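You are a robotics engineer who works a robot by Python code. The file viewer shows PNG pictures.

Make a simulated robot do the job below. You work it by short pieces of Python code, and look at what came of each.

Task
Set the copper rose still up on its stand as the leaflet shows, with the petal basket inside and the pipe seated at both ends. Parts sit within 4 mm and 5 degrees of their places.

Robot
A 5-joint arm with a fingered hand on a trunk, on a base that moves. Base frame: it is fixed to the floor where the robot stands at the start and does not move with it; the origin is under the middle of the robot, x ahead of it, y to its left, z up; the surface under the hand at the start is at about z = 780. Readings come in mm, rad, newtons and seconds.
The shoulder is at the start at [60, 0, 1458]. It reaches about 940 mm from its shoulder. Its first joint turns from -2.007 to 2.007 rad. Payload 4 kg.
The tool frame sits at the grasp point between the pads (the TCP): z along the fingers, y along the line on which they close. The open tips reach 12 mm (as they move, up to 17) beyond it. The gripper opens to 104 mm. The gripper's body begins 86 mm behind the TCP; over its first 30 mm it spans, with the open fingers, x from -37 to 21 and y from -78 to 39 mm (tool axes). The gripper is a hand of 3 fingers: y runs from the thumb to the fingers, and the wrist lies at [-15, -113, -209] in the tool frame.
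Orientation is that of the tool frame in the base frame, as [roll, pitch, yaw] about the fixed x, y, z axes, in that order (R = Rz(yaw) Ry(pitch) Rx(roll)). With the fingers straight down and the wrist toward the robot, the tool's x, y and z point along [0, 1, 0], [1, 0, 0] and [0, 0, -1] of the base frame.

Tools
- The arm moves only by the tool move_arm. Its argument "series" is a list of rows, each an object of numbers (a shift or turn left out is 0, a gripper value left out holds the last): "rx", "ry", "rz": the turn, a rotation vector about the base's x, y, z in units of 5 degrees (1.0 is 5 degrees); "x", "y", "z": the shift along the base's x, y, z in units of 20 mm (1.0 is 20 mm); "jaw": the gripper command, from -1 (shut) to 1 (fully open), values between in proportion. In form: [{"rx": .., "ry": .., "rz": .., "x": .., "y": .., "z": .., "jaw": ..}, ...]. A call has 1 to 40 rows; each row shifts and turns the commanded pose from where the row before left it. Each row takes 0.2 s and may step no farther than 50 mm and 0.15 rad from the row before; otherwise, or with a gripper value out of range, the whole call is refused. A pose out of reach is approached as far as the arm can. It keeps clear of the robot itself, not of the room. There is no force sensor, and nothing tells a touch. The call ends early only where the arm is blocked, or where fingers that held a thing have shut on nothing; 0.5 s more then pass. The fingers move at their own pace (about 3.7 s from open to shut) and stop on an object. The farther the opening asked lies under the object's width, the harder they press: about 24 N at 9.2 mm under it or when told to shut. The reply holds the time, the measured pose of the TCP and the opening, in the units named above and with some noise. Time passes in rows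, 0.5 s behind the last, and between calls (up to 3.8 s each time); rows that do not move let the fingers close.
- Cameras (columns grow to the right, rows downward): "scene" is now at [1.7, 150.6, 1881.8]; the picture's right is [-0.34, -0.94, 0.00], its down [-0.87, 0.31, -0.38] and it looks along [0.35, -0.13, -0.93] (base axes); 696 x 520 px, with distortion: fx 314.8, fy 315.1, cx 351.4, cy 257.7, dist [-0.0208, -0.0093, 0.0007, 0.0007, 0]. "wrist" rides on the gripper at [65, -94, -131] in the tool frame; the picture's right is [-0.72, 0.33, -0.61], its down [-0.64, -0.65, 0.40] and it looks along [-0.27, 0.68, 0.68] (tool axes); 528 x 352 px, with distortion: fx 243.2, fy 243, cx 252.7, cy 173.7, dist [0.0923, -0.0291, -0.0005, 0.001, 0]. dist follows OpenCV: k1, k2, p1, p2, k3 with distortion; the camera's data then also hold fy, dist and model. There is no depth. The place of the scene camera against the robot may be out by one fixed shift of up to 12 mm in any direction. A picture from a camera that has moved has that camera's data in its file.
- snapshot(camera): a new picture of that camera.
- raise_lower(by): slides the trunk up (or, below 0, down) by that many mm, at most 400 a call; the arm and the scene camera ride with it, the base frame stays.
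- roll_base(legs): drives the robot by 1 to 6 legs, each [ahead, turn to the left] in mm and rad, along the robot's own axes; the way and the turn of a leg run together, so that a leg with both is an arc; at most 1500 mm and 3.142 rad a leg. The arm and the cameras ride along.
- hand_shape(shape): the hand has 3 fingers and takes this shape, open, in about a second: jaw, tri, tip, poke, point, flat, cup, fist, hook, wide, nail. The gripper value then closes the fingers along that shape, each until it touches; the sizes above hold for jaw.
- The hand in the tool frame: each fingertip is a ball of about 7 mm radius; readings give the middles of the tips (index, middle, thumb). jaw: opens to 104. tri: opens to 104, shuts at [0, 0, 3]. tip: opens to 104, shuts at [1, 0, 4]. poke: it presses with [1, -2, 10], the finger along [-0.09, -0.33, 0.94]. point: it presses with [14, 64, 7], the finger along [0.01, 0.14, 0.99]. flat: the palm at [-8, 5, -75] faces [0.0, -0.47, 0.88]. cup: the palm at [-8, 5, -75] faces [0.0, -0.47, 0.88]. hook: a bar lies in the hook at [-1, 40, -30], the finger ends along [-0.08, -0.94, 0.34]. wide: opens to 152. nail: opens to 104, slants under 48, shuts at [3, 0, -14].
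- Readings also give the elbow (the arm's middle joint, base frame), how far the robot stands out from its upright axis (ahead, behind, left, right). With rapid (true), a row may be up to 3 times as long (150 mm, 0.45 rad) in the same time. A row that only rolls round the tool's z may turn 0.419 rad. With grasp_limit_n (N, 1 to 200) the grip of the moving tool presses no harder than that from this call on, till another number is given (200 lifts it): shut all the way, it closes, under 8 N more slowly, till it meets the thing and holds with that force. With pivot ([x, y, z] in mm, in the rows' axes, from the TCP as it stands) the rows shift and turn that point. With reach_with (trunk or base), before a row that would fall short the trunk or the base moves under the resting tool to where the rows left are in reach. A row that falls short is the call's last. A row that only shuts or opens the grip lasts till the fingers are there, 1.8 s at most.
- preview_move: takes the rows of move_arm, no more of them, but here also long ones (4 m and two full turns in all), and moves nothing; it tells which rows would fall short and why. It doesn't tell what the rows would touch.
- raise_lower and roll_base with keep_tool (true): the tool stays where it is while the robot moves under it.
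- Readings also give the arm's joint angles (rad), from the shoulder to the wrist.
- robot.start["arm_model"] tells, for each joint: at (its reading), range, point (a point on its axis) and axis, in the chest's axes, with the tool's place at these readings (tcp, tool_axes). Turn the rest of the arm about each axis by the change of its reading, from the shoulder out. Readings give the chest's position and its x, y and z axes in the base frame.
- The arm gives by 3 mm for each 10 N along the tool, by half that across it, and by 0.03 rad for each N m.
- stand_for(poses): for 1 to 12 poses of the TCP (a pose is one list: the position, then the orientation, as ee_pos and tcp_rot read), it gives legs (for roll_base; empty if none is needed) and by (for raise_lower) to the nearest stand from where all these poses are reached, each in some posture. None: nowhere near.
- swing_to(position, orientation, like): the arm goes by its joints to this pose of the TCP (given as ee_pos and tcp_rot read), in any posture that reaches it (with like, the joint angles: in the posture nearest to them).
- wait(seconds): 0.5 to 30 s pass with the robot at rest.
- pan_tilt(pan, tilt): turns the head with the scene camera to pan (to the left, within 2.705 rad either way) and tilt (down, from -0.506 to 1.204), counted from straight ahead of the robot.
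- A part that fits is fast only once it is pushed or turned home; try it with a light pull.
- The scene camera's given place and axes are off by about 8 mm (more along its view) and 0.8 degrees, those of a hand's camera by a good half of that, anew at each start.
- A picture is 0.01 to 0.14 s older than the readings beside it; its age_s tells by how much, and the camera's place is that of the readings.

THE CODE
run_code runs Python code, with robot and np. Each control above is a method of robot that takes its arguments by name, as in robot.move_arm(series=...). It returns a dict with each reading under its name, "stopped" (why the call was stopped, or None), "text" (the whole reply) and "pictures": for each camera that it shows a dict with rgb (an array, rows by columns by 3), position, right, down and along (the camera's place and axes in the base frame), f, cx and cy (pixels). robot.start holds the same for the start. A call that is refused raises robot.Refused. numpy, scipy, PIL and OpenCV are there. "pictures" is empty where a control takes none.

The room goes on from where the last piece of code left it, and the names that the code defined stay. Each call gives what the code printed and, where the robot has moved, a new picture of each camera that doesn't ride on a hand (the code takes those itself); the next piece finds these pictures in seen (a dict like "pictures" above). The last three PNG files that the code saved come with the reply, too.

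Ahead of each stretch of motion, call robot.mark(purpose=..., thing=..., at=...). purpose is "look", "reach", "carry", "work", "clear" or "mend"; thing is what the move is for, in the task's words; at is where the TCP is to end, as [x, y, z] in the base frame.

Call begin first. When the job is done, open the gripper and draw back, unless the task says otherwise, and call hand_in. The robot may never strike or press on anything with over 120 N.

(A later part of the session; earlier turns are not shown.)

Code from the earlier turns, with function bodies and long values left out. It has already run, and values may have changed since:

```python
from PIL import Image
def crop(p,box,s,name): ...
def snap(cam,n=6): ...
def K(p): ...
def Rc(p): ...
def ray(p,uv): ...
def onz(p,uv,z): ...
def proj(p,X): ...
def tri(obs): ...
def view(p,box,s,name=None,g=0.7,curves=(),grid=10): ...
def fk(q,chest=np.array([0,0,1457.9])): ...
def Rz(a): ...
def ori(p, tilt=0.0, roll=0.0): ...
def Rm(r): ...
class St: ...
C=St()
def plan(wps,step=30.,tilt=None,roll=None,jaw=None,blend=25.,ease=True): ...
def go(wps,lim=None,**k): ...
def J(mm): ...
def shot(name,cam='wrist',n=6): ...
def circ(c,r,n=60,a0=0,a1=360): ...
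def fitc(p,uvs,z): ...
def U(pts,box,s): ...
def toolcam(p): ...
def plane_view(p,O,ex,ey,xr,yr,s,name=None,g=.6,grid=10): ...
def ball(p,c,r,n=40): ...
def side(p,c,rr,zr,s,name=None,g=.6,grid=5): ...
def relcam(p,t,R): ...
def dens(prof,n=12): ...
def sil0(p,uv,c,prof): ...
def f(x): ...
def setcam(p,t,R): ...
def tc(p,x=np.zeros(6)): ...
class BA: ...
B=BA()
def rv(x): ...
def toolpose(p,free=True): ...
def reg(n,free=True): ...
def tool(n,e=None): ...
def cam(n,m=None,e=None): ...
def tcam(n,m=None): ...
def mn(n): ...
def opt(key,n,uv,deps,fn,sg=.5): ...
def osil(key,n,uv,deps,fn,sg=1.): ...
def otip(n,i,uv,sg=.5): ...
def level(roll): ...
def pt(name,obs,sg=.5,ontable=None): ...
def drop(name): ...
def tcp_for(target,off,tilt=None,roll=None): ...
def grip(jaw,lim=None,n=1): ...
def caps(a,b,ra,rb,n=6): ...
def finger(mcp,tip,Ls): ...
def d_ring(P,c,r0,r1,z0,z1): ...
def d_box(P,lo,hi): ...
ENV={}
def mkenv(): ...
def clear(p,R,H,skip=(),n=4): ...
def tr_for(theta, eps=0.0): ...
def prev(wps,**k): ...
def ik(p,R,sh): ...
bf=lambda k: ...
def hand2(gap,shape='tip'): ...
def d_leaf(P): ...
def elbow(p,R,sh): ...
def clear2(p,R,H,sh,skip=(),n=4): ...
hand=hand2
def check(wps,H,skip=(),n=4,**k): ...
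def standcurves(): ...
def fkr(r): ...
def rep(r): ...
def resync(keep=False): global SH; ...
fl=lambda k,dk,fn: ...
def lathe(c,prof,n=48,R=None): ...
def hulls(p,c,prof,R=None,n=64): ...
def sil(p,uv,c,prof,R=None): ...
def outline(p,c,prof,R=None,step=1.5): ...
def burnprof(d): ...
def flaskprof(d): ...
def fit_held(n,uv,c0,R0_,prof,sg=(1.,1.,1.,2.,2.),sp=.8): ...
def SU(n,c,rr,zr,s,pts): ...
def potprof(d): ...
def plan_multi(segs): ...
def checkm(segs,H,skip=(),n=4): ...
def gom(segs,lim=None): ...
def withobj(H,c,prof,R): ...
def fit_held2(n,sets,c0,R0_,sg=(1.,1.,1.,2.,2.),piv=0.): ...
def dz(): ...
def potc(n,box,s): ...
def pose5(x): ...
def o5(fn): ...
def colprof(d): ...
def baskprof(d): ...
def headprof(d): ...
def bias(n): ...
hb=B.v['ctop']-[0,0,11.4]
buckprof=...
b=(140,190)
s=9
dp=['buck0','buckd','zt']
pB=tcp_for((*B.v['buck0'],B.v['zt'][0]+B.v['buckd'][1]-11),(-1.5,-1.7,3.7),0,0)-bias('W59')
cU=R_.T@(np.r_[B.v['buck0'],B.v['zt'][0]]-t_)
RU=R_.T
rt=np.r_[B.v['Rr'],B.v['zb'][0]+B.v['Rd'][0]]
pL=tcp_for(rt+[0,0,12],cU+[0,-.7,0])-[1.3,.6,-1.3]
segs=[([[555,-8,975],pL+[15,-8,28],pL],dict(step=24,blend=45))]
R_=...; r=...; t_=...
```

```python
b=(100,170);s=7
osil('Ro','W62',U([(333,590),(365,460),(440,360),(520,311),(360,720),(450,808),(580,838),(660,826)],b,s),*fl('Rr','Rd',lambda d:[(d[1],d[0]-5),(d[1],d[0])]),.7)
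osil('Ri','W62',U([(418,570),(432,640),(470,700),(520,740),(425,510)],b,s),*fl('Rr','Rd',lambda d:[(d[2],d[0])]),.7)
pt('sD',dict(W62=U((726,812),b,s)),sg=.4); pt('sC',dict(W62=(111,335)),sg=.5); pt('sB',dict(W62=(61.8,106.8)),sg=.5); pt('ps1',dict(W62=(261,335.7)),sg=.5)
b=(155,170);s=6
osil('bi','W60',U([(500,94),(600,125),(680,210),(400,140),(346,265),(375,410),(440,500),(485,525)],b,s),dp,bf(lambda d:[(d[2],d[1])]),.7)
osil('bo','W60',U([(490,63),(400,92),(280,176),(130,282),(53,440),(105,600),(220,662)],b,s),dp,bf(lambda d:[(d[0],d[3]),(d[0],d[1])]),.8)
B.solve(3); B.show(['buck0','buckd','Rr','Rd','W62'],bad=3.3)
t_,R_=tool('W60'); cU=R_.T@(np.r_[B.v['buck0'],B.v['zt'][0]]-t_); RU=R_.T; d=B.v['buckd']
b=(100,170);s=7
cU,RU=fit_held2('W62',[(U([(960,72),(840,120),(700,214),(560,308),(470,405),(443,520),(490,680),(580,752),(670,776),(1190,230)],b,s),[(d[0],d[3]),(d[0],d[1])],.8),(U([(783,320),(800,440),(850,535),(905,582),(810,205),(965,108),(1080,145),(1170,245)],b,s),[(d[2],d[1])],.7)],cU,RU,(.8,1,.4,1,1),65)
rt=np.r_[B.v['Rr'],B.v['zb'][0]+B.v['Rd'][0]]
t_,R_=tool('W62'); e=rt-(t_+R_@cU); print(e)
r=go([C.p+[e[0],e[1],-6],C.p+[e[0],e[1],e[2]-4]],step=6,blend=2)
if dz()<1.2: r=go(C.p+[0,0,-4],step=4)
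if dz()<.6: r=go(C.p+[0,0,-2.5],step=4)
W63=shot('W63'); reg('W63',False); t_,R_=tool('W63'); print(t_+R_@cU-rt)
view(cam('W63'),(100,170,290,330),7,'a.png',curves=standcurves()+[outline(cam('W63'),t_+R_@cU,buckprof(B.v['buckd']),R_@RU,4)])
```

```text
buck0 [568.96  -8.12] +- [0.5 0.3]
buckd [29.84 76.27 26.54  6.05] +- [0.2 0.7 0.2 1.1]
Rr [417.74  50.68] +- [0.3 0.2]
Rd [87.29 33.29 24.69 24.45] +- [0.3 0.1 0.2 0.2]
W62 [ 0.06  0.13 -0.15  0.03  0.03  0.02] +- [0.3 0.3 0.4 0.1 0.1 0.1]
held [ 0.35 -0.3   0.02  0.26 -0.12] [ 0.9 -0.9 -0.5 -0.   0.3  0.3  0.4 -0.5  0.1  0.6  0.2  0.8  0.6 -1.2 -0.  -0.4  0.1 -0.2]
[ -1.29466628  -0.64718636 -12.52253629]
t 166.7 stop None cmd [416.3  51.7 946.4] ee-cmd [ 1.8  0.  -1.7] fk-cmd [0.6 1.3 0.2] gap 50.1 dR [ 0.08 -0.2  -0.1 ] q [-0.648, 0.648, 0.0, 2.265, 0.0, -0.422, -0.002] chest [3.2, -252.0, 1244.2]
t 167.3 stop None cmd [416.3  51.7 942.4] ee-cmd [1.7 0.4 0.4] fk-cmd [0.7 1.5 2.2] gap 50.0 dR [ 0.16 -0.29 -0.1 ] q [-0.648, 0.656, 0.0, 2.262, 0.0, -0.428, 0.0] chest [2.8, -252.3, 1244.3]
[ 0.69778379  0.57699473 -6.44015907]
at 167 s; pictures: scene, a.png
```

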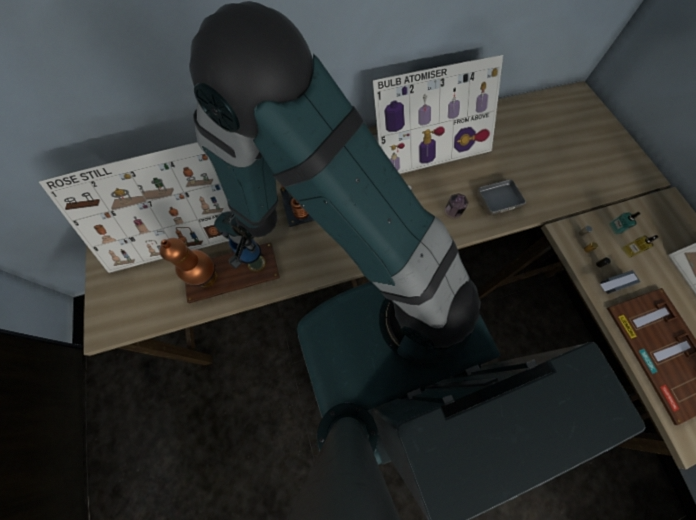

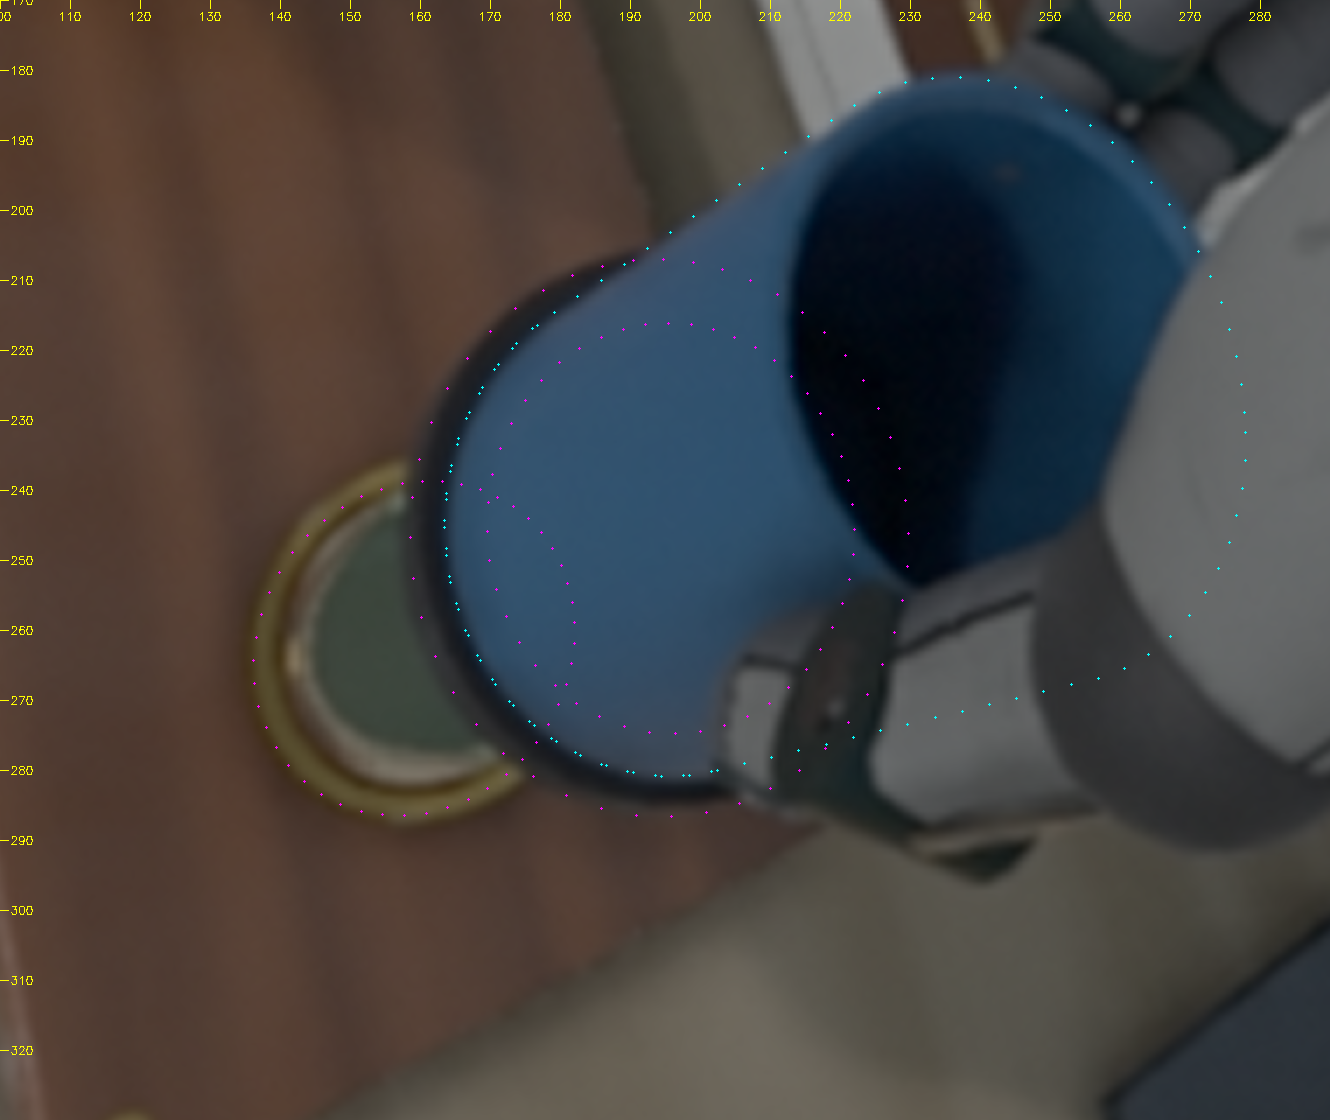

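```python
robot.mark(purpose='clear',thing='condenser bucket',at=[416,52,985])
r=grip(J(80))
r=go(C.p+[0,0,42],step=16)
W64=shot('W64'); reg('W64')
ub=rt-[0,0,6.1]
ENV['bucket']=lambda P:d_ring(P,ub,26.5,30,873,950)
ct=B.v['coiltop'].copy(); print(ct,B.sd['coiltop'])
ENV['coil']=lambda P:np.minimum(d_ring(P,B.v['coiltop'],0,24,780,880),d_ring(P,B.v['coiltop'],0,8.5,780,904))
view(cam('W64'),(100,175,290,335),7,'a.png',curves=standcurves()+[outline(cam('W64'),ub,buckprof(B.v['buckd']),None,4)])
pO=tcp_for(ct-[0,0,9],(-2,0,3.7),0,0)-[1.3,.6,-1.3]
robot.mark(purpose='reach',thing='coil',at=[float(v) for v in pO])
segs=[([pO+[-15,20,75],pO+[0,0,32]],dict(step=26,blend=45,jaw=J(42)))]
if checkm(segs+[([pO],{})],hand(42,'jaw'),n=5)>5:
    r=gom(segs); print(r['fingertips'])
    W65=shot('W65'); reg('W65')
    view(cam('W65'),(0,0,528,352),2.7,'b.png',grid=20)
    view(cam('W65'),(145,195,265,300),10,'c.png',curves=[circ(ct,8.5,24),circ(ct-[0,0,30],23),circ(ct-[0,0,82],23)])
```

```text
t 168.5 stop None cmd [416.3  51.7 942.4] ee-cmd [ 2.4  1.4 -2.5] fk-cmd [ 0.2  1.  -0.1] gap 80.6 dR [ 0.08 -0.2  -0.1 ] q [-0.648, 0.661, 0.0, 2.262, 0.0, -0.431, 0.0] chest [3.1, -252.1, 1244.2]
[[6.0, 47.1, 4.2], [-11.0, 47.1, 3.8], [0.3, -48.6, 3.3]]
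t 169.7 stop None cmd [416.3  51.7 984.4] ee-cmd [ 2.  -0.4 -1.5] fk-cmd [-0.4  0.6 -0.6] gap 80.7 dR [ 0.08 -0.2   0.02] q [-0.648, 0.532, 0.0, 2.292, 0.0, -0.332, 0.0] chest [3.0, -252.2, 1244.2]
[ 534.25136165 -120.34635766  905.20368613] [1.39704959 0.9092994  1.37715658]
joints [ 0.53  2.15 -0.46] [ 0.81  2.3  -0.33] rows 13
    (10.7, 'index', 'coil', [532.0, -119.0, 901.0])
    (10.8, 'middle', 'coil', [532.0, -119.0, 901.0])
    (11.7, 'thumb', 'coil', [532.0, -119.0, 901.0])
    (17.0, 'middle', 'pipe', [532.0, -119.0, 901.0])
    (22.3, 'index', 'bucket', [430.0, 31.0, 983.0])
t 172.4 stop None cmd [ 532.5 -119.   933.2] ee-cmd [ 0.6 -0.8 -0.4] fk-cmd [-0.7 -0.4 -0.3] gap 41.4 dR [ 0.09 -0.13  0.02] q [-0.213, 0.712, 0.0, 2.182, 0.0, -0.398, 0.002] chest [3.0, -252.2, 1244.2]
[[5.3, 28.8, 4.9], [-10.7, 27.6, 4.2], [0.0, -28.3, 2.6]]
at 172 s; pictures: scene, a.png, b.png, c.png
```

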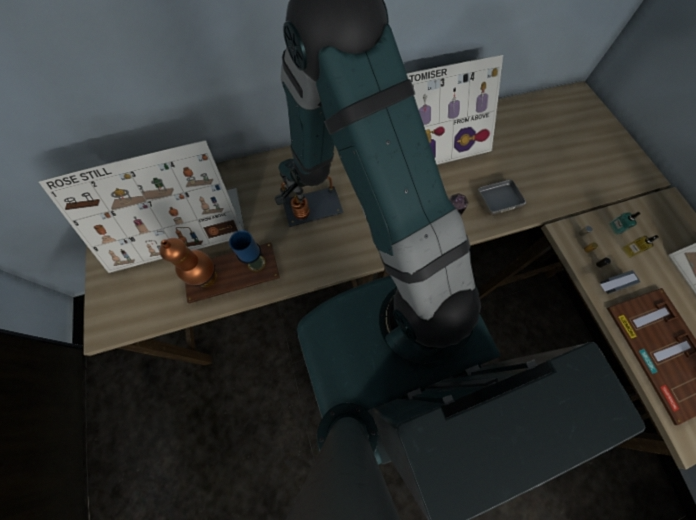

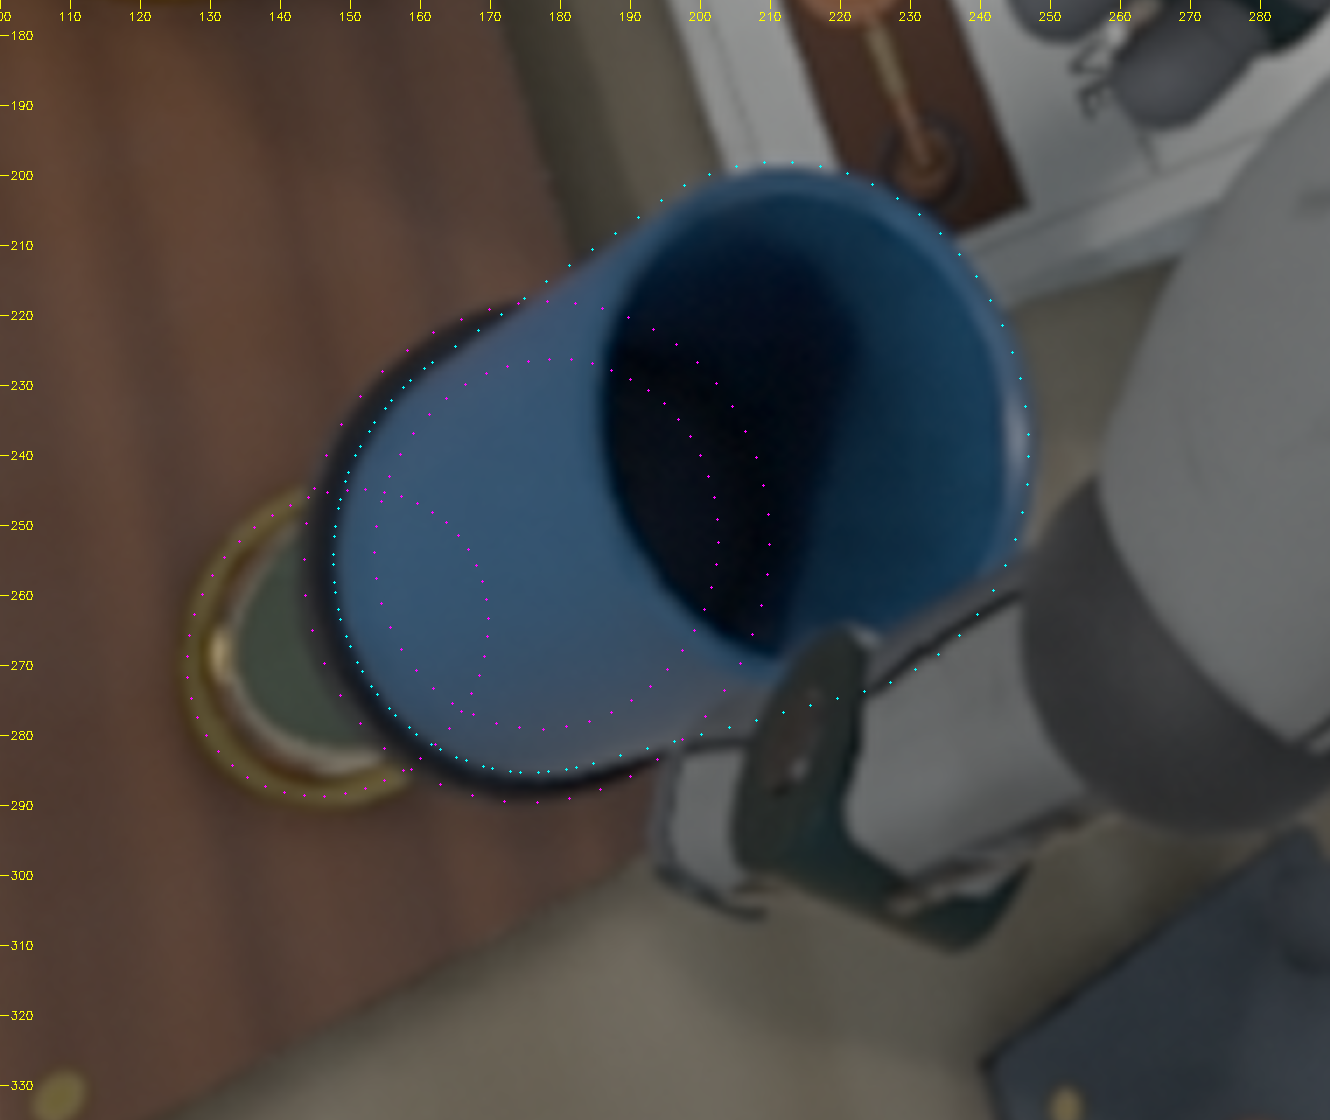

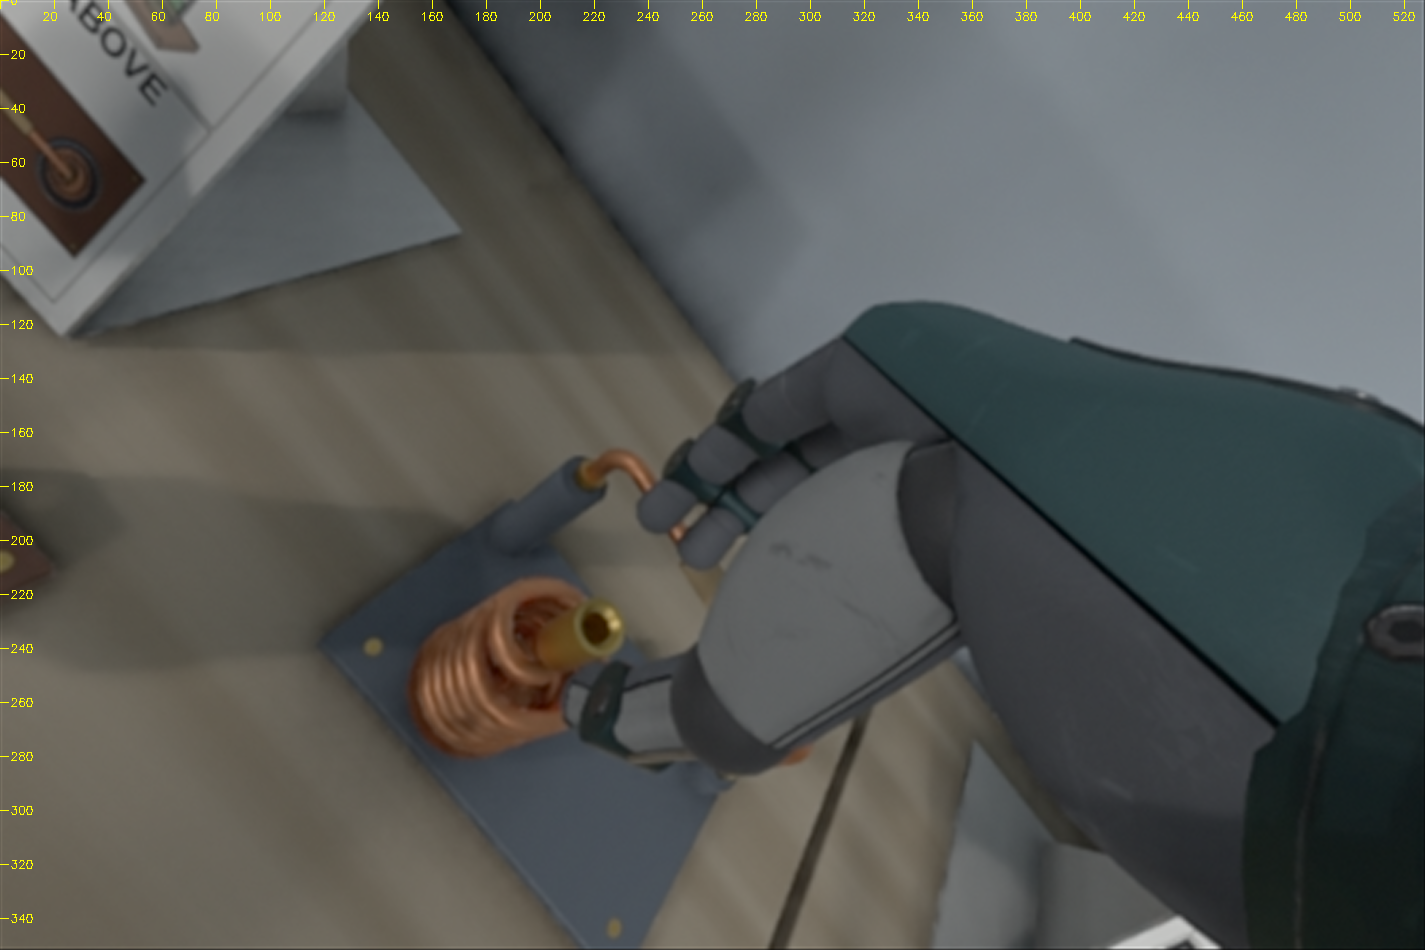

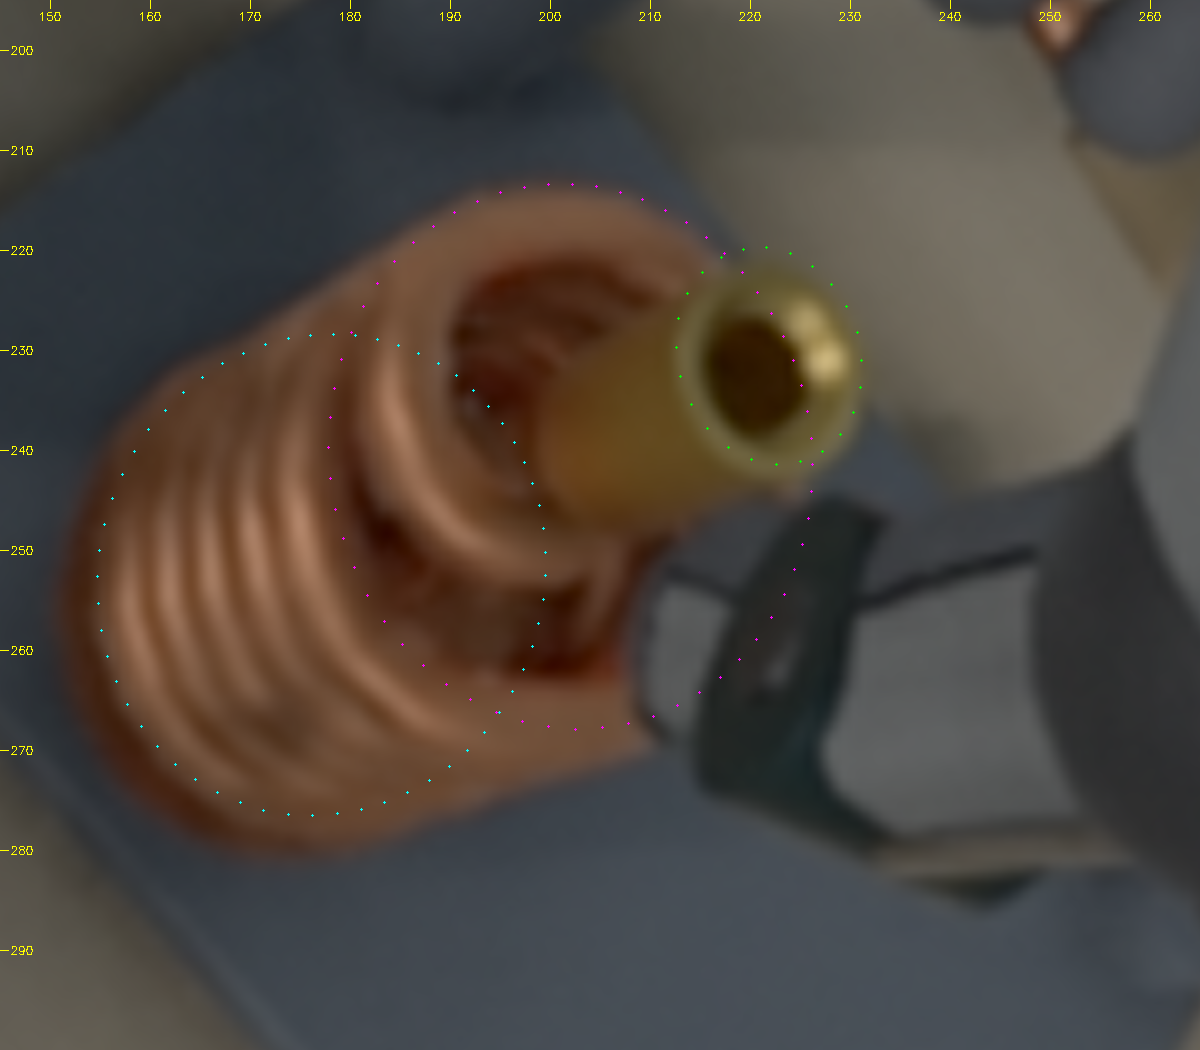

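```python
b=(100,175);s=7
B.var('buck1',[*ub,0,0],[1,1,.7,.5,.5])
osil('bi1','W64',U([(790,195),(900,235),(980,330),(1005,440),(680,235),(615,325),(600,420),(635,545),(710,630),(770,659)],b,s),['buck1','buckd'],o5(lambda d:[(d[2],d[1])]),.7)
osil('bo1','W64',U([(790,166),(920,210),(1015,340),(1036,440),(680,200),(560,285),(430,365),(335,550),(390,705),(530,771),(630,757)],b,s),['buck1','buckd'],o5(lambda d:[(d[0],d[3]),(d[0],d[1])]),.8)
pt('sC',dict(W64=U((60,1097),b,s)),sg=.5); pt('ps1',dict(W64=U((1066,1107),b,s)),sg=.5)
pt('ps1',dict(W65=(138.2,239.7)),sg=.4); pt('ps2',dict(W65=(227.5,343.7)),sg=.4); pt('leafbr',dict(W65=(23.2,125.5)),sg=.7); pt('lbase',dict(W65=(171.3,85.6)),sg=.7); pt('lfc',dict(W65=(54.3,67)),sg=.6); pt('lfd',dict(W65=(27.5,95.7)),sg=.6)
B.var('coil0',[*ct,0,0],[3,3,3,1.5,1.5]); B.var('coild',[8.4,24,24,36,86],[.3,4,2,5,5])
sock=lambda d:[(d[0],-d[1]),(d[0],0)]; helix=lambda d:[(d[2],-d[4]),(d[2],-d[3])]
def coilprof(d): return [(3.5,-119),(3.5,-d[4]-3),(d[2]-3,-d[4]-3),(d[2],-d[4]),(d[2],-d[3]),(d[0],-d[1]),(d[0],0)]
B.add('ctp',['coil0','coiltop'],lambda c,h:(c[:3]-h)/.2)
dp=['coil0','coild']; b=(145,195);s=10
osil('sock','W65',U([(770,262),(840,300),(866,380),(845,450),(790,480),(700,510),(620,533),(560,505),(535,430),(570,360),(650,315),(710,280)],b,s),dp,o5(sock),.7)
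osil('hel','W65',U([(420,215),(320,283),(200,350),(100,445),(55,590),(110,750),(200,835),(300,862),(430,830),(550,785),(640,755)],b,s),dp,o5(helix),1.3)
osil('sock','W1',U([(650,452),(697,505),(665,560),(570,562),(580,458)],(250,240),8),dp,o5(sock),.7)
osil('hel','W1',U([(320,382),(420,375),(243,490),(270,600),(350,662),(450,660),(530,664)],(250,240),8),dp,o5(helix),1.3)
osil('hel','W0',U([(330,475),(290,570),(248,665),(310,775),(420,828),(500,800),(560,705),(608,620)],(90,20),8),dp,o5(helix),1.3)
B.solve(3); B.show(['buck1','coil0','coild','W65'],bad=3.3)
x=B.v['coil0']; pO=tcp_for(x[:3]-[0,0,9],(-2,0,3.7),0,0)-bias('W65')
r=go(pO,step=11)
W66=shot('W66'); reg('W66')
r=grip(-1,14)
W67=shot('W67'); reg('W67')
t_,R_=tool('W66'); cO=R_.T@(x[:3]-t_); RO=R_.T@pose5(x)[1]
Image.fromarray(np.hstack([view(tcam(n),(155,180,270,285),6,None,curves=[outline(tcam(n),cO,coilprof(B.v['coild']),RO,3)]) for n in('W66','W67')])).save('a.png')
```

```text
buck1 [417.85  50.32 873.49   0.33  -0.09] +- [0.6 0.5 0.6 0.3 0.3]
coil0 [ 534.39 -121.17  905.18    0.39    0.36] +- [0.8 0.5 0.9 0.5 0.8]
coild [ 8.33 23.62 25.01 36.57 85.07] +- [0.2 1.2 0.4 4.1 1.9]
W65 [ 0.43  0.15  0.04  0.02 -0.04 -0.07] +- [0.3 0.3 0.4 0.1 0.1 0.1]
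t 173.6 stop None cmd [ 532.7 -119.3  900.8] ee-cmd [ 1.   0.1 -1.9] fk-cmd [ 0.1  1.1 -0.9] gap 41.4 dR [ 0.09 -0.13  0.06] q [-0.215, 0.812, 0.0, 2.145, 0.0, -0.463, 0.002] chest [3.2, -252.1, 1244.2]
t 175.7 stop None cmd [ 532.7 -119.3  900.8] ee-cmd [ 1.  -0.  -1.5] fk-cmd [-0.6 -0.  -1.2] gap 4.6 dR [ 0.09 -0.13  0.06] q [-0.213, 0.812, 0.0, 2.147, 0.0, -0.464, 0.002] chest [3.1, -252.1, 1244.2]
[[6.7, 2.8, 3.8], [-11.2, 10.8, 5.2], [1.1, -12.0, 2.6]]
at 176 s; pictures: scene, a.png
```

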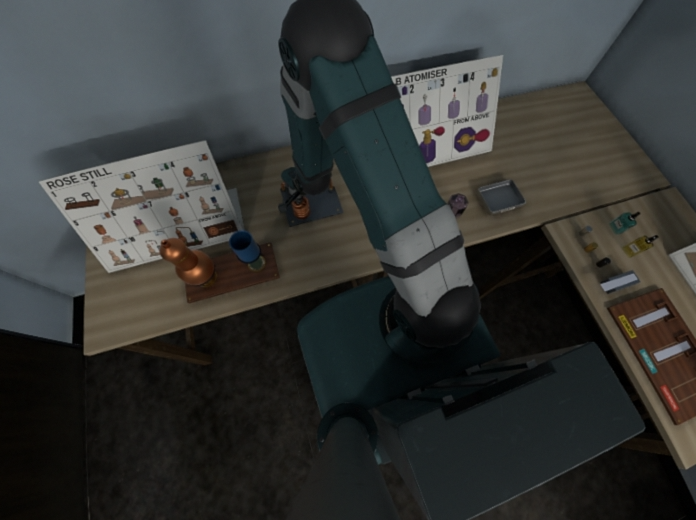

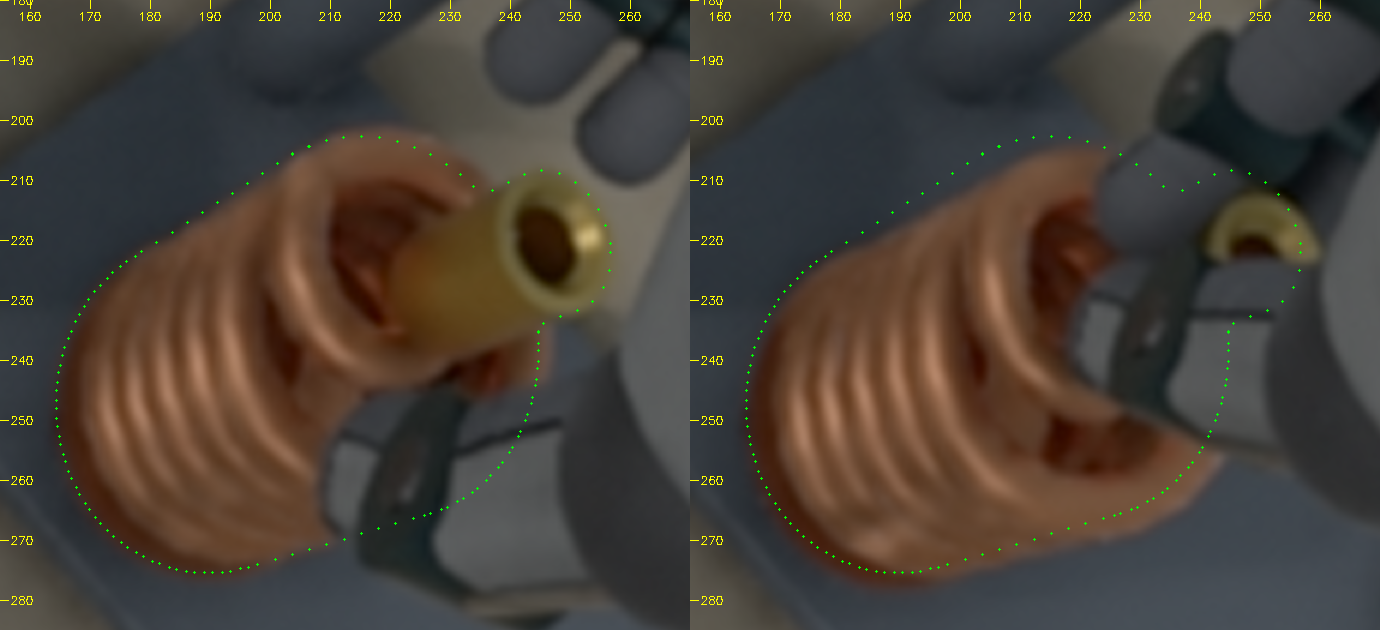

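```python
robot.mark(purpose='mend',thing='coil',at=[float(v) for v in pO])
r=grip(J(42))
r=go(C.p+[0,0,30],step=14)
r=robot.hand_shape(shape='tip'); rep(r)
r=go(C.p+[0,-2,-4],jaw=J(40),step=1); print(r['fingertips'])
W68=shot('W68'); reg('W68')
x=B.v['coil0']
view(cam('W68'),(130,160,280,300),9,'a.png',curves=[outline(cam('W68'),x[:3],coilprof(B.v['coild']),pose5(x)[1],3)])
```

```text
t 177.0 stop None cmd [ 532.7 -119.3  900.8] ee-cmd [ 0.9 -0.  -1.6] fk-cmd [-1.1  0.7 -1.3] gap 42.5 dR [ 0.09 -0.13  0.06] q [-0.215, 0.812, 0.0, 2.147, 0.0, -0.463, 0.002] chest [3.1, -252.2, 1244.2]
[[6.5, 27.9, 4.5], [-10.8, 27.9, 4.0], [-0.7, -29.9, 2.3]]
t 177.9 stop None cmd [ 532.7 -119.3  930.8] ee-cmd [ 1.3  1.2 -2.1] fk-cmd [-0.4  1.  -0.4] gap 43.0 dR [ 0.09 -0.13  0.06] q [-0.215, 0.721, 0.0, 2.178, 0.0, -0.405, 0.002] chest [2.9, -252.2, 1244.2]
t 178.8 stop None cmd [ 532.7 -119.3  930.8] ee-cmd [ 1.6  1.3 -2.3] fk-cmd [ 0.9  1.2 -0.1] gap 100.1 dR [ 0.09 -0.13  0.06] q [-0.215, 0.721, 0.0, 2.176, 0.0, -0.405, 0.002] chest [3.2, -252.2, 1244.2]
t 181.3 stop None cmd [ 532.7 -121.3  926.8] ee-cmd [ 1.7  0.5 -0.8] fk-cmd [0.7 1.1 0.3] gap 41.4 dR [-0.03 -0.1   0.11] q [-0.211, 0.731, 0.0, 2.175, 0.0, -0.414, 0.0] chest [3.2, -252.2, 1244.2]
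[[-0.1, 26.9, 3.8], [-9.3, -4.0, -47.2], [0.1, -27.4, 2.7]]
at 181 s; pictures: scene, a.png
```

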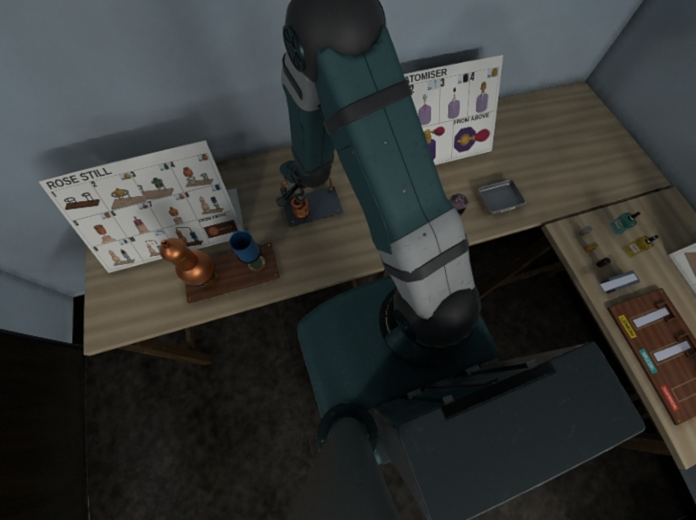

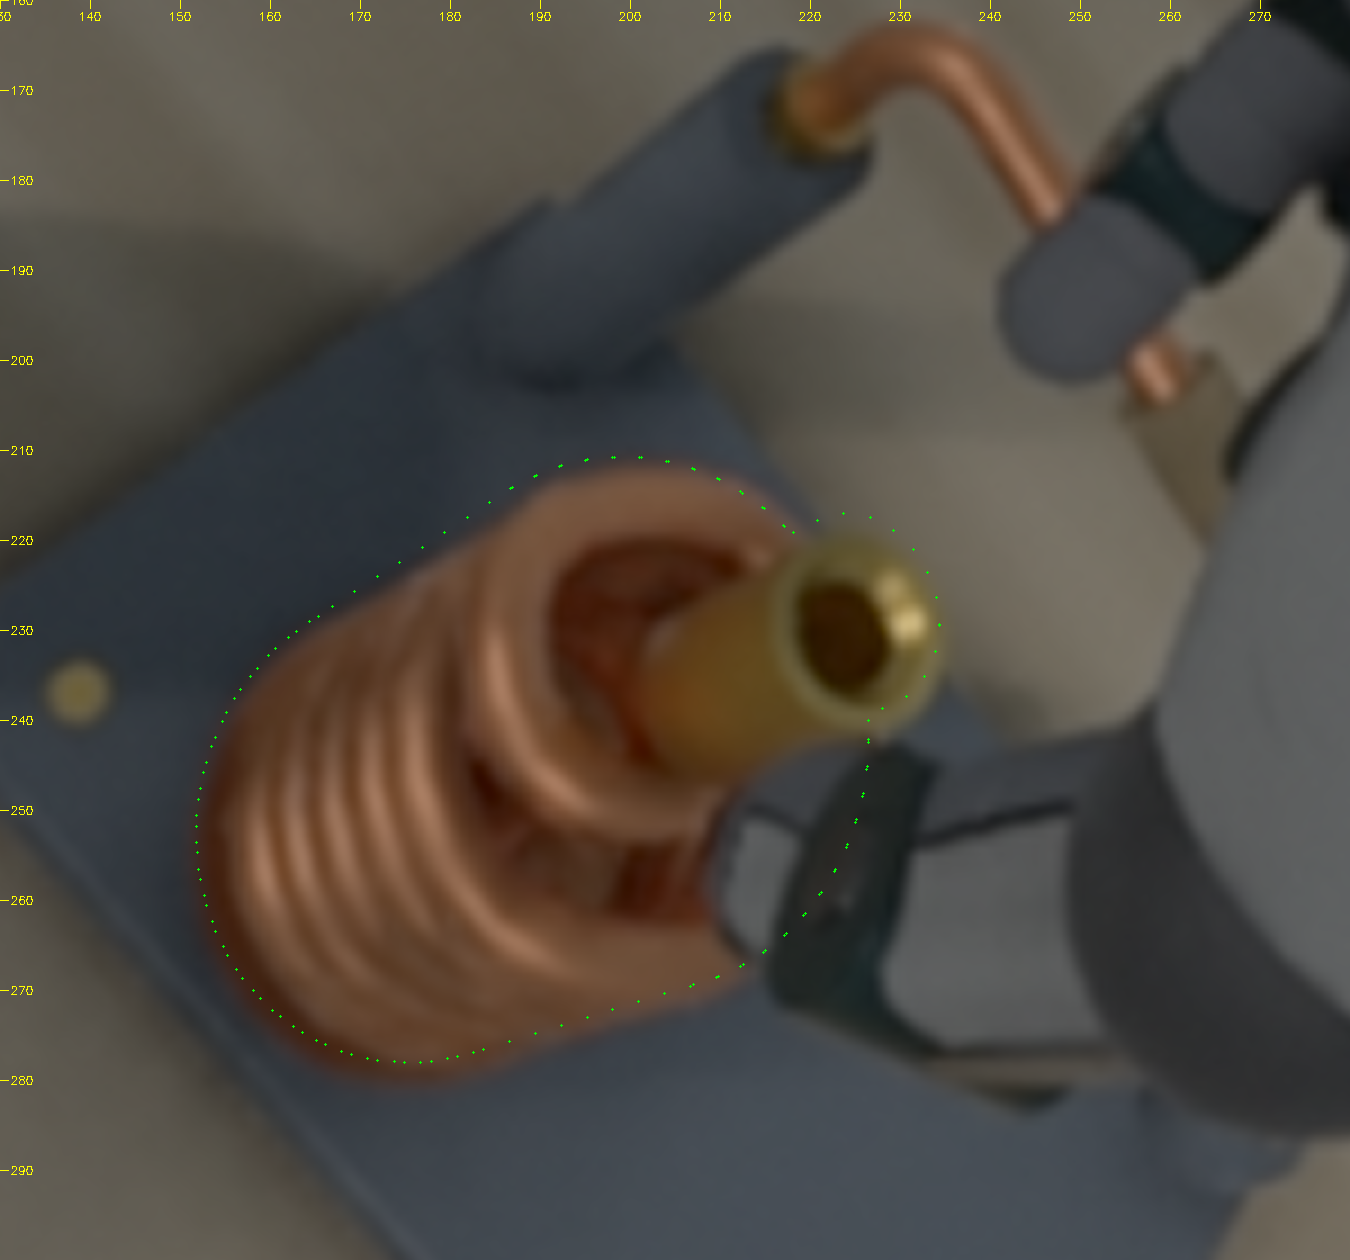

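```python
b=(155,180);s=6; dp=['coil0','coild']
osil('sock','W66',U([(545,171),(595,200),(612,255),(595,305),(540,326),(470,345),(430,350),(395,320),(388,270),(420,228),(490,192)],b,s),dp,o5(sock),.7)
osil('hel','W66',U([(240,185),(160,235),(95,290),(54,400),(80,505),(140,560),(210,574),(300,550)],b,s),dp,o5(helix),1.3)
b=(130,160);s=9
pt('ps1',dict(W68=U((78,692),b,s)),sg=.4); otip('W68',0,U((1073,308),b,s))
B.var('coil2',B.v['coil0'],[1,1,.3,.5,.5]); dp=['coil2','coild']
osil('sock','W68',U([(850,535),(920,570),(944,650),(915,715),(860,735),(770,762),(710,780),(655,750),(637,690),(680,615),(770,570)],b,s),dp,o5(sock),.7)
osil('hel','W68',U([(480,530),(380,595),(270,670),(195,830),(230,970),(310,1060),(410,1090),(540,1055),(650,1015)],b,s),dp,o5(helix),1.3)
B.solve(3); B.show(['coil0','coil2','coild','W68'],bad=3.3)
x=B.v['coil2']; pO=tcp_for(x[:3]-[0,0,9],(0.6,-.8,3.5),0,0)-(bias('W68')+bias('W66'))/2
r=go(pO,step=10,jaw=J(34))
W69=shot('W69'); reg('W69'); print(r['fingertips'])
view(cam('W69'),(130,160,280,300),9,'a.png',curves=[outline(cam('W69'),x[:3],coilprof(B.v['coild']),pose5(x)[1],3)])
```

```text
coil0 [ 534.4  -121.23  905.41    0.53    0.39] +- [0.8 0.4 0.9 0.4 0.7]
coil2 [ 533.78 -122.42  905.17    0.29    0.5 ] +- [0.5 0.4 0.3 0.4 0.4]
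coild [ 8.23 23.93 25.08 36.81 85.58] +- [0.1 0.7 0.3 4.  1.6]
W68 [ 0.11  0.13  0.02 -0.01 -0.    0.  ] +- [0.4 0.4 0.5 0.1 0.1 0.1]
t 182.5 stop None cmd [ 533.5 -123.2  900.7] ee-cmd [ 0.9  0.5 -2.7] fk-cmd [ 1.   0.6 -0.6] gap 32.7 dR [-0.12  0.01  0.41] q [-0.206, 0.812, 0.0, 2.143, 0.0, -0.461, -0.005] chest [3.1, -252.2, 1244.2]
[[1.1, 24.5, 3.5], [-9.3, -4.0, -47.2], [0.4, -24.4, 3.4]]
at 183 s; pictures: scene, a.png
```

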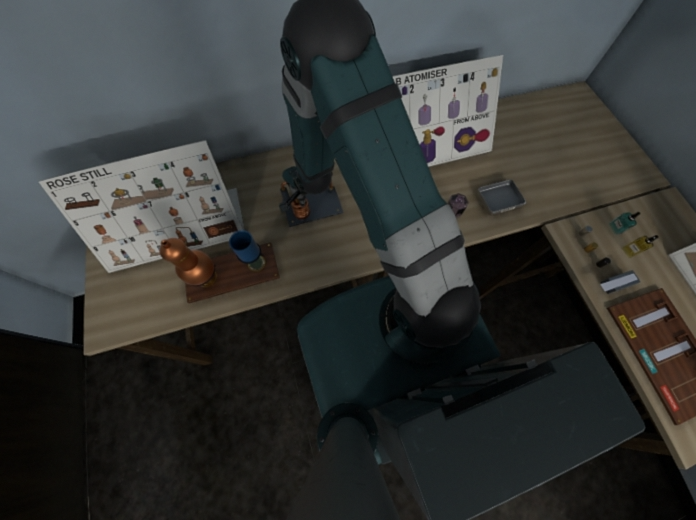

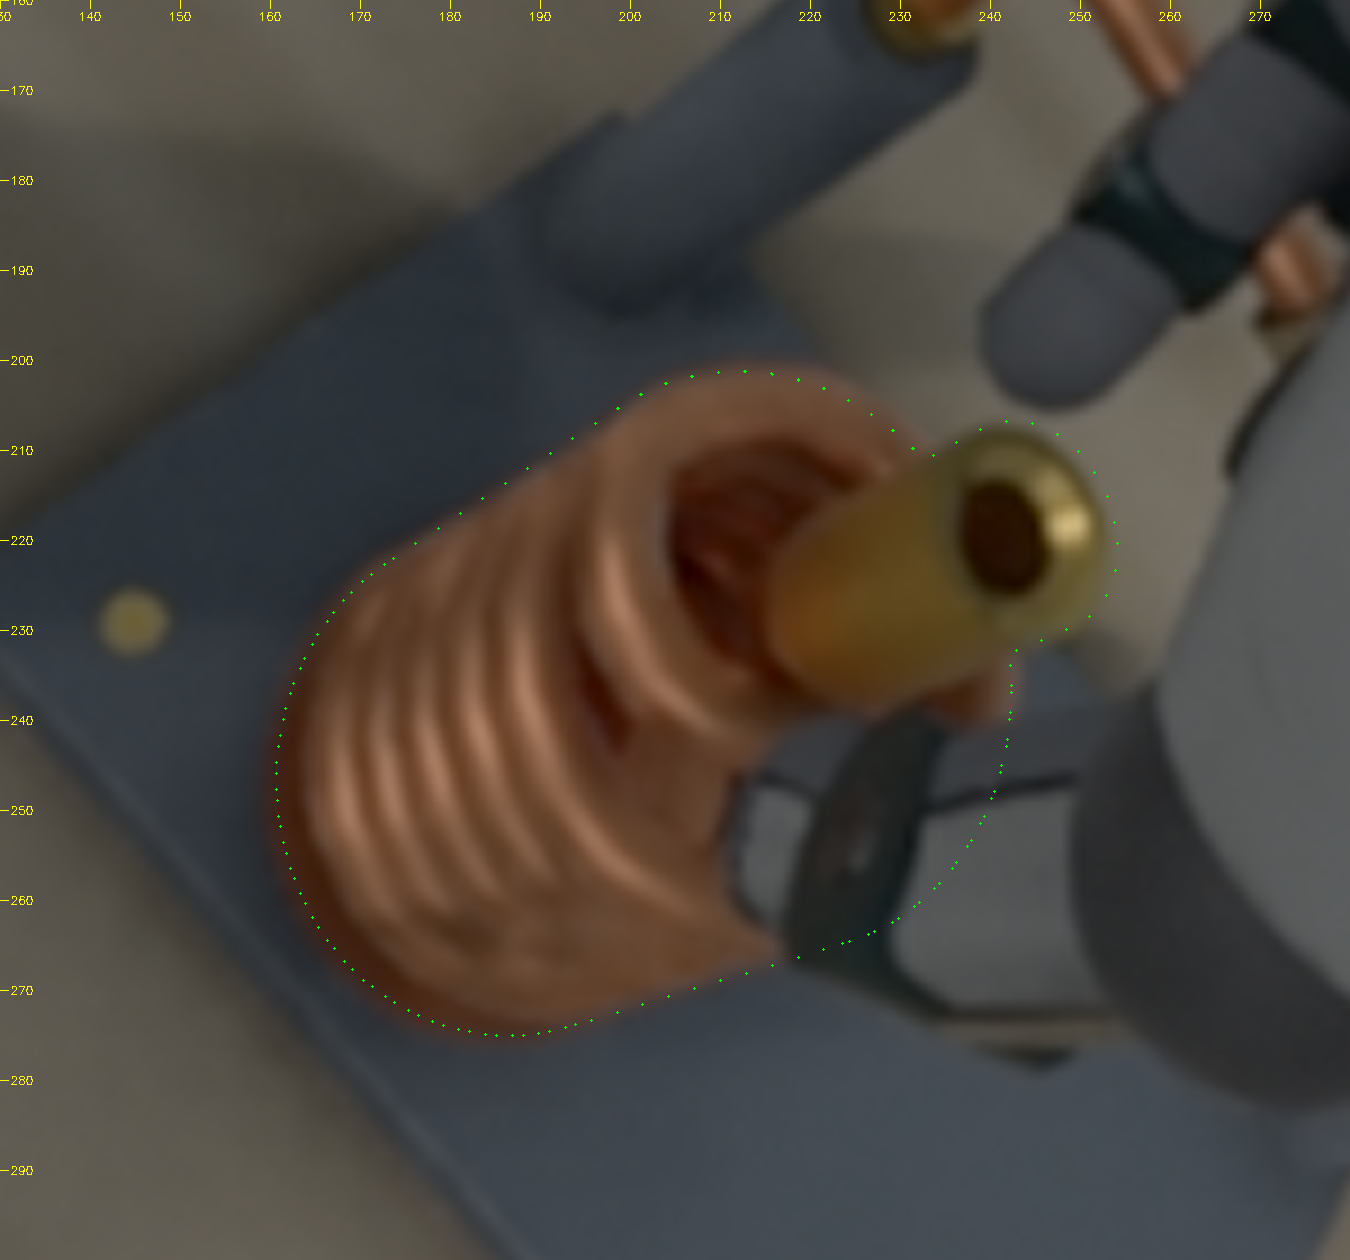

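```python
b=(130,160);s=9
pt('ps1',dict(W69=U((134,623),b,s)),sg=.4); otip('W69',0,U((1055,334),b,s))
osil('sock','W69',U([(1005,425),(1070,455),(1110,540),(1090,610),(1030,645),(940,682),(860,705),(795,680),(765,610),(810,525),(890,478)],b,s),dp,o5(sock),.7)
osil('hel','W69',U([(560,448),(460,515),(340,590),(263,780),(305,930),(400,1020),(510,1045),(640,1008),(740,975)],b,s),dp,o5(helix),1.3)
B.solve(2); x=B.v['coil2']; t_,R_=tool('W69'); cO=R_.T@(x[:3]-t_); RO=R_.T@pose5(x)[1]; print('socket at grip height',cO+RO@[0,0,-9])
r=grip(-1,12)
W70=shot('W70'); reg('W70')
robot.mark(purpose='carry',thing='coil',at=[417,50,965])
if 9<r['finger_gap']<19:
    r=go(C.p+[0,0,14],step=6); print(r['fingertips'])
W71=shot('W71'); reg('W71')
Image.fromarray(np.hstack([view(tcam(n),(150,180,265,285),6,None,curves=[outline(tcam(n),cO,coilprof(B.v['coild']),RO,3)]) for n in('W70','W71')])).save('a.png')
```

```text
socket at grip height [ 0.98322195 -1.39442907  2.87526256]
t 184.2 stop None cmd [ 533.5 -123.2  900.7] ee-cmd [ 1.4 -0.3 -1.1] fk-cmd [1.1 0.7 0.1] gap 12.1 dR [-0.1  -0.06  0.3 ] q [-0.206, 0.81, 0.0, 2.145, 0.0, -0.463, -0.005] chest [3.3, -252.1, 1244.2]
[[1.8, 11.2, 3.7], [-9.1, -4.6, -53.5], [0.8, -14.4, 2.6]]
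t 185.2 stop None cmd [ 533.5 -123.2  914.7] ee-cmd [ 2.7 -0.2 -0.7] fk-cmd [ 0.5  0.5 -0.1] gap 12.1 dR [-0.1  -0.06  0.3 ] q [-0.206, 0.768, 0.0, 2.161, 0.0, -0.435, -0.005] chest [3.1, -252.2, 1244.2]
[[1.8, 11.2, 3.7], [-8.9, -2.9, -59.4], [0.8, -14.1, 2.7]]
at 185 s; pictures: scene, a.png
```

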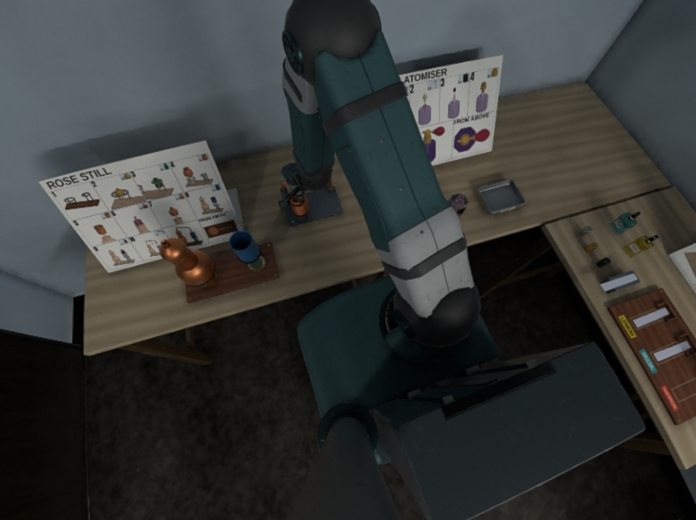

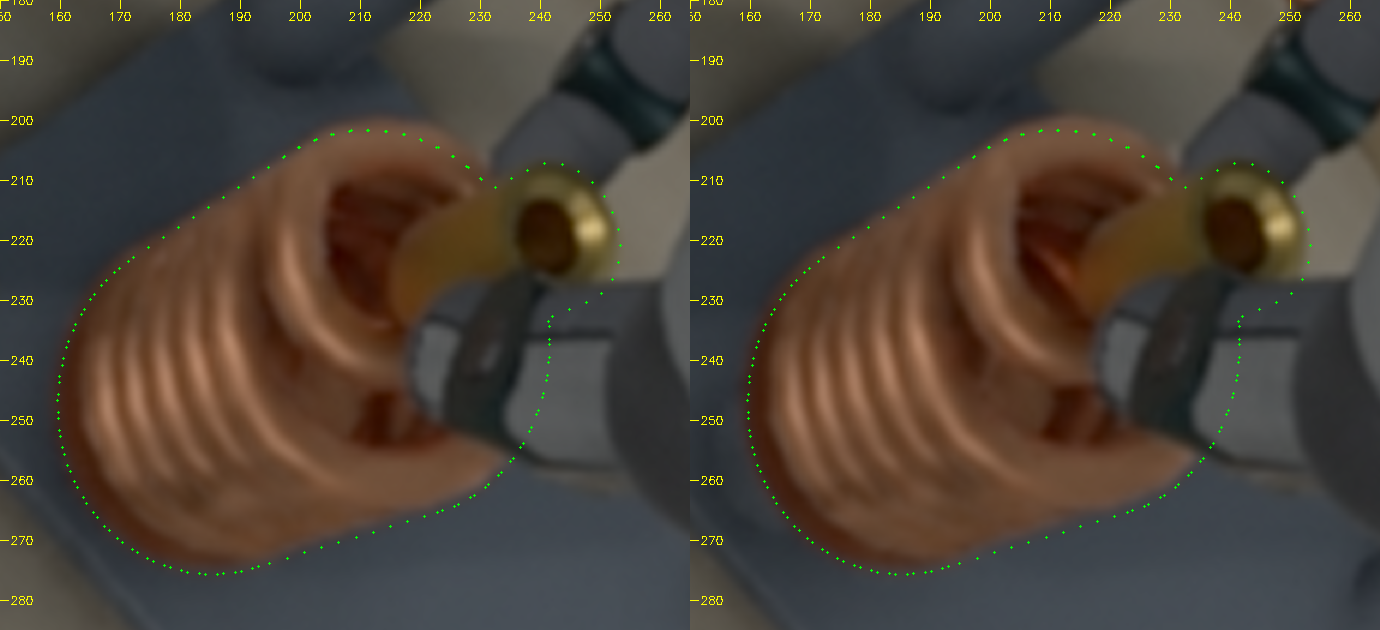

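```python
del ENV['coil']
ub,Rb_=pose5(B.v['buck1']); utop=ub+Rb_[:,2]*B.v['buckd'][1]
pL=tcp_for(utop+[0,0,89+8],cO)-[1.4,.7,-1.2]
segs=[([C.p+[0,0,150],pL+[25,-35,52],pL+[0,0,40],pL],dict(step=22,blend=45))]
if checkm(segs,withobj(hand(13,'tip'),cO,coilprof(B.v['coild']),RO),n=5)>5:
    r=gom(segs); print(r['fingertips'])
    W72=shot('W72'); reg('W72')
    t_,R_=tool('W72'); print(t_+R_@cO-utop,(R_@RO)[:,2])
    view(cam('W72'),(90,180,280,330),7,'a.png',curves=[circ(utop,26.5),outline(cam('W72'),t_+R_@cO,coilprof(B.v['coild']),R_@RO,4)])
    S72=shot('S72','scene'); reg('S72')
    view(cam('S72'),(195,205,285,285),12,'b.png',curves=[circ(utop,26.5),outline(cam('S72'),t_+R_@cO,coilprof(B.v['coild']),R_@RO,2)])
```

```text
joints [ 0.22  2.17 -0.43] [ 0.76  2.3  -0.02] rows 22
    (9.4, 'obj', 'bucket', [418.0, 49.0, 1042.0])
    (25.5, 'obj', 'table', [534.0, -123.0, 918.0])
    (38.3, 'obj', 'pipe', [534.0, -123.0, 918.0])
    (45.5, 'index', 'pipe', [534.0, -123.0, 918.0])
    (52.1, 'obj', 'Rrring', [418.0, 49.0, 1042.0])
t 190.1 stop None cmd [ 417.9   49.3 1041.9] ee-cmd [ 1.4  0.8 -1.1] fk-cmd [0.8 0.8 0.2] gap 12.2 dR [ 0.07 -0.28  0.31] q [-0.641, 0.361, 0.0, 2.302, 0.0, -0.171, -0.003] chest [3.1, -252.2, 1244.2]
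[[1.8, 11.2, 3.7], [-8.9, -2.9, -59.4], [0.8, -14.1, 2.7]]
[-0.36136392 -0.22999788 97.3467103 ] [ 0.01018243 -0.00216355  0.99994582]
at 190 s; pictures: scene, a.png, b.png
```

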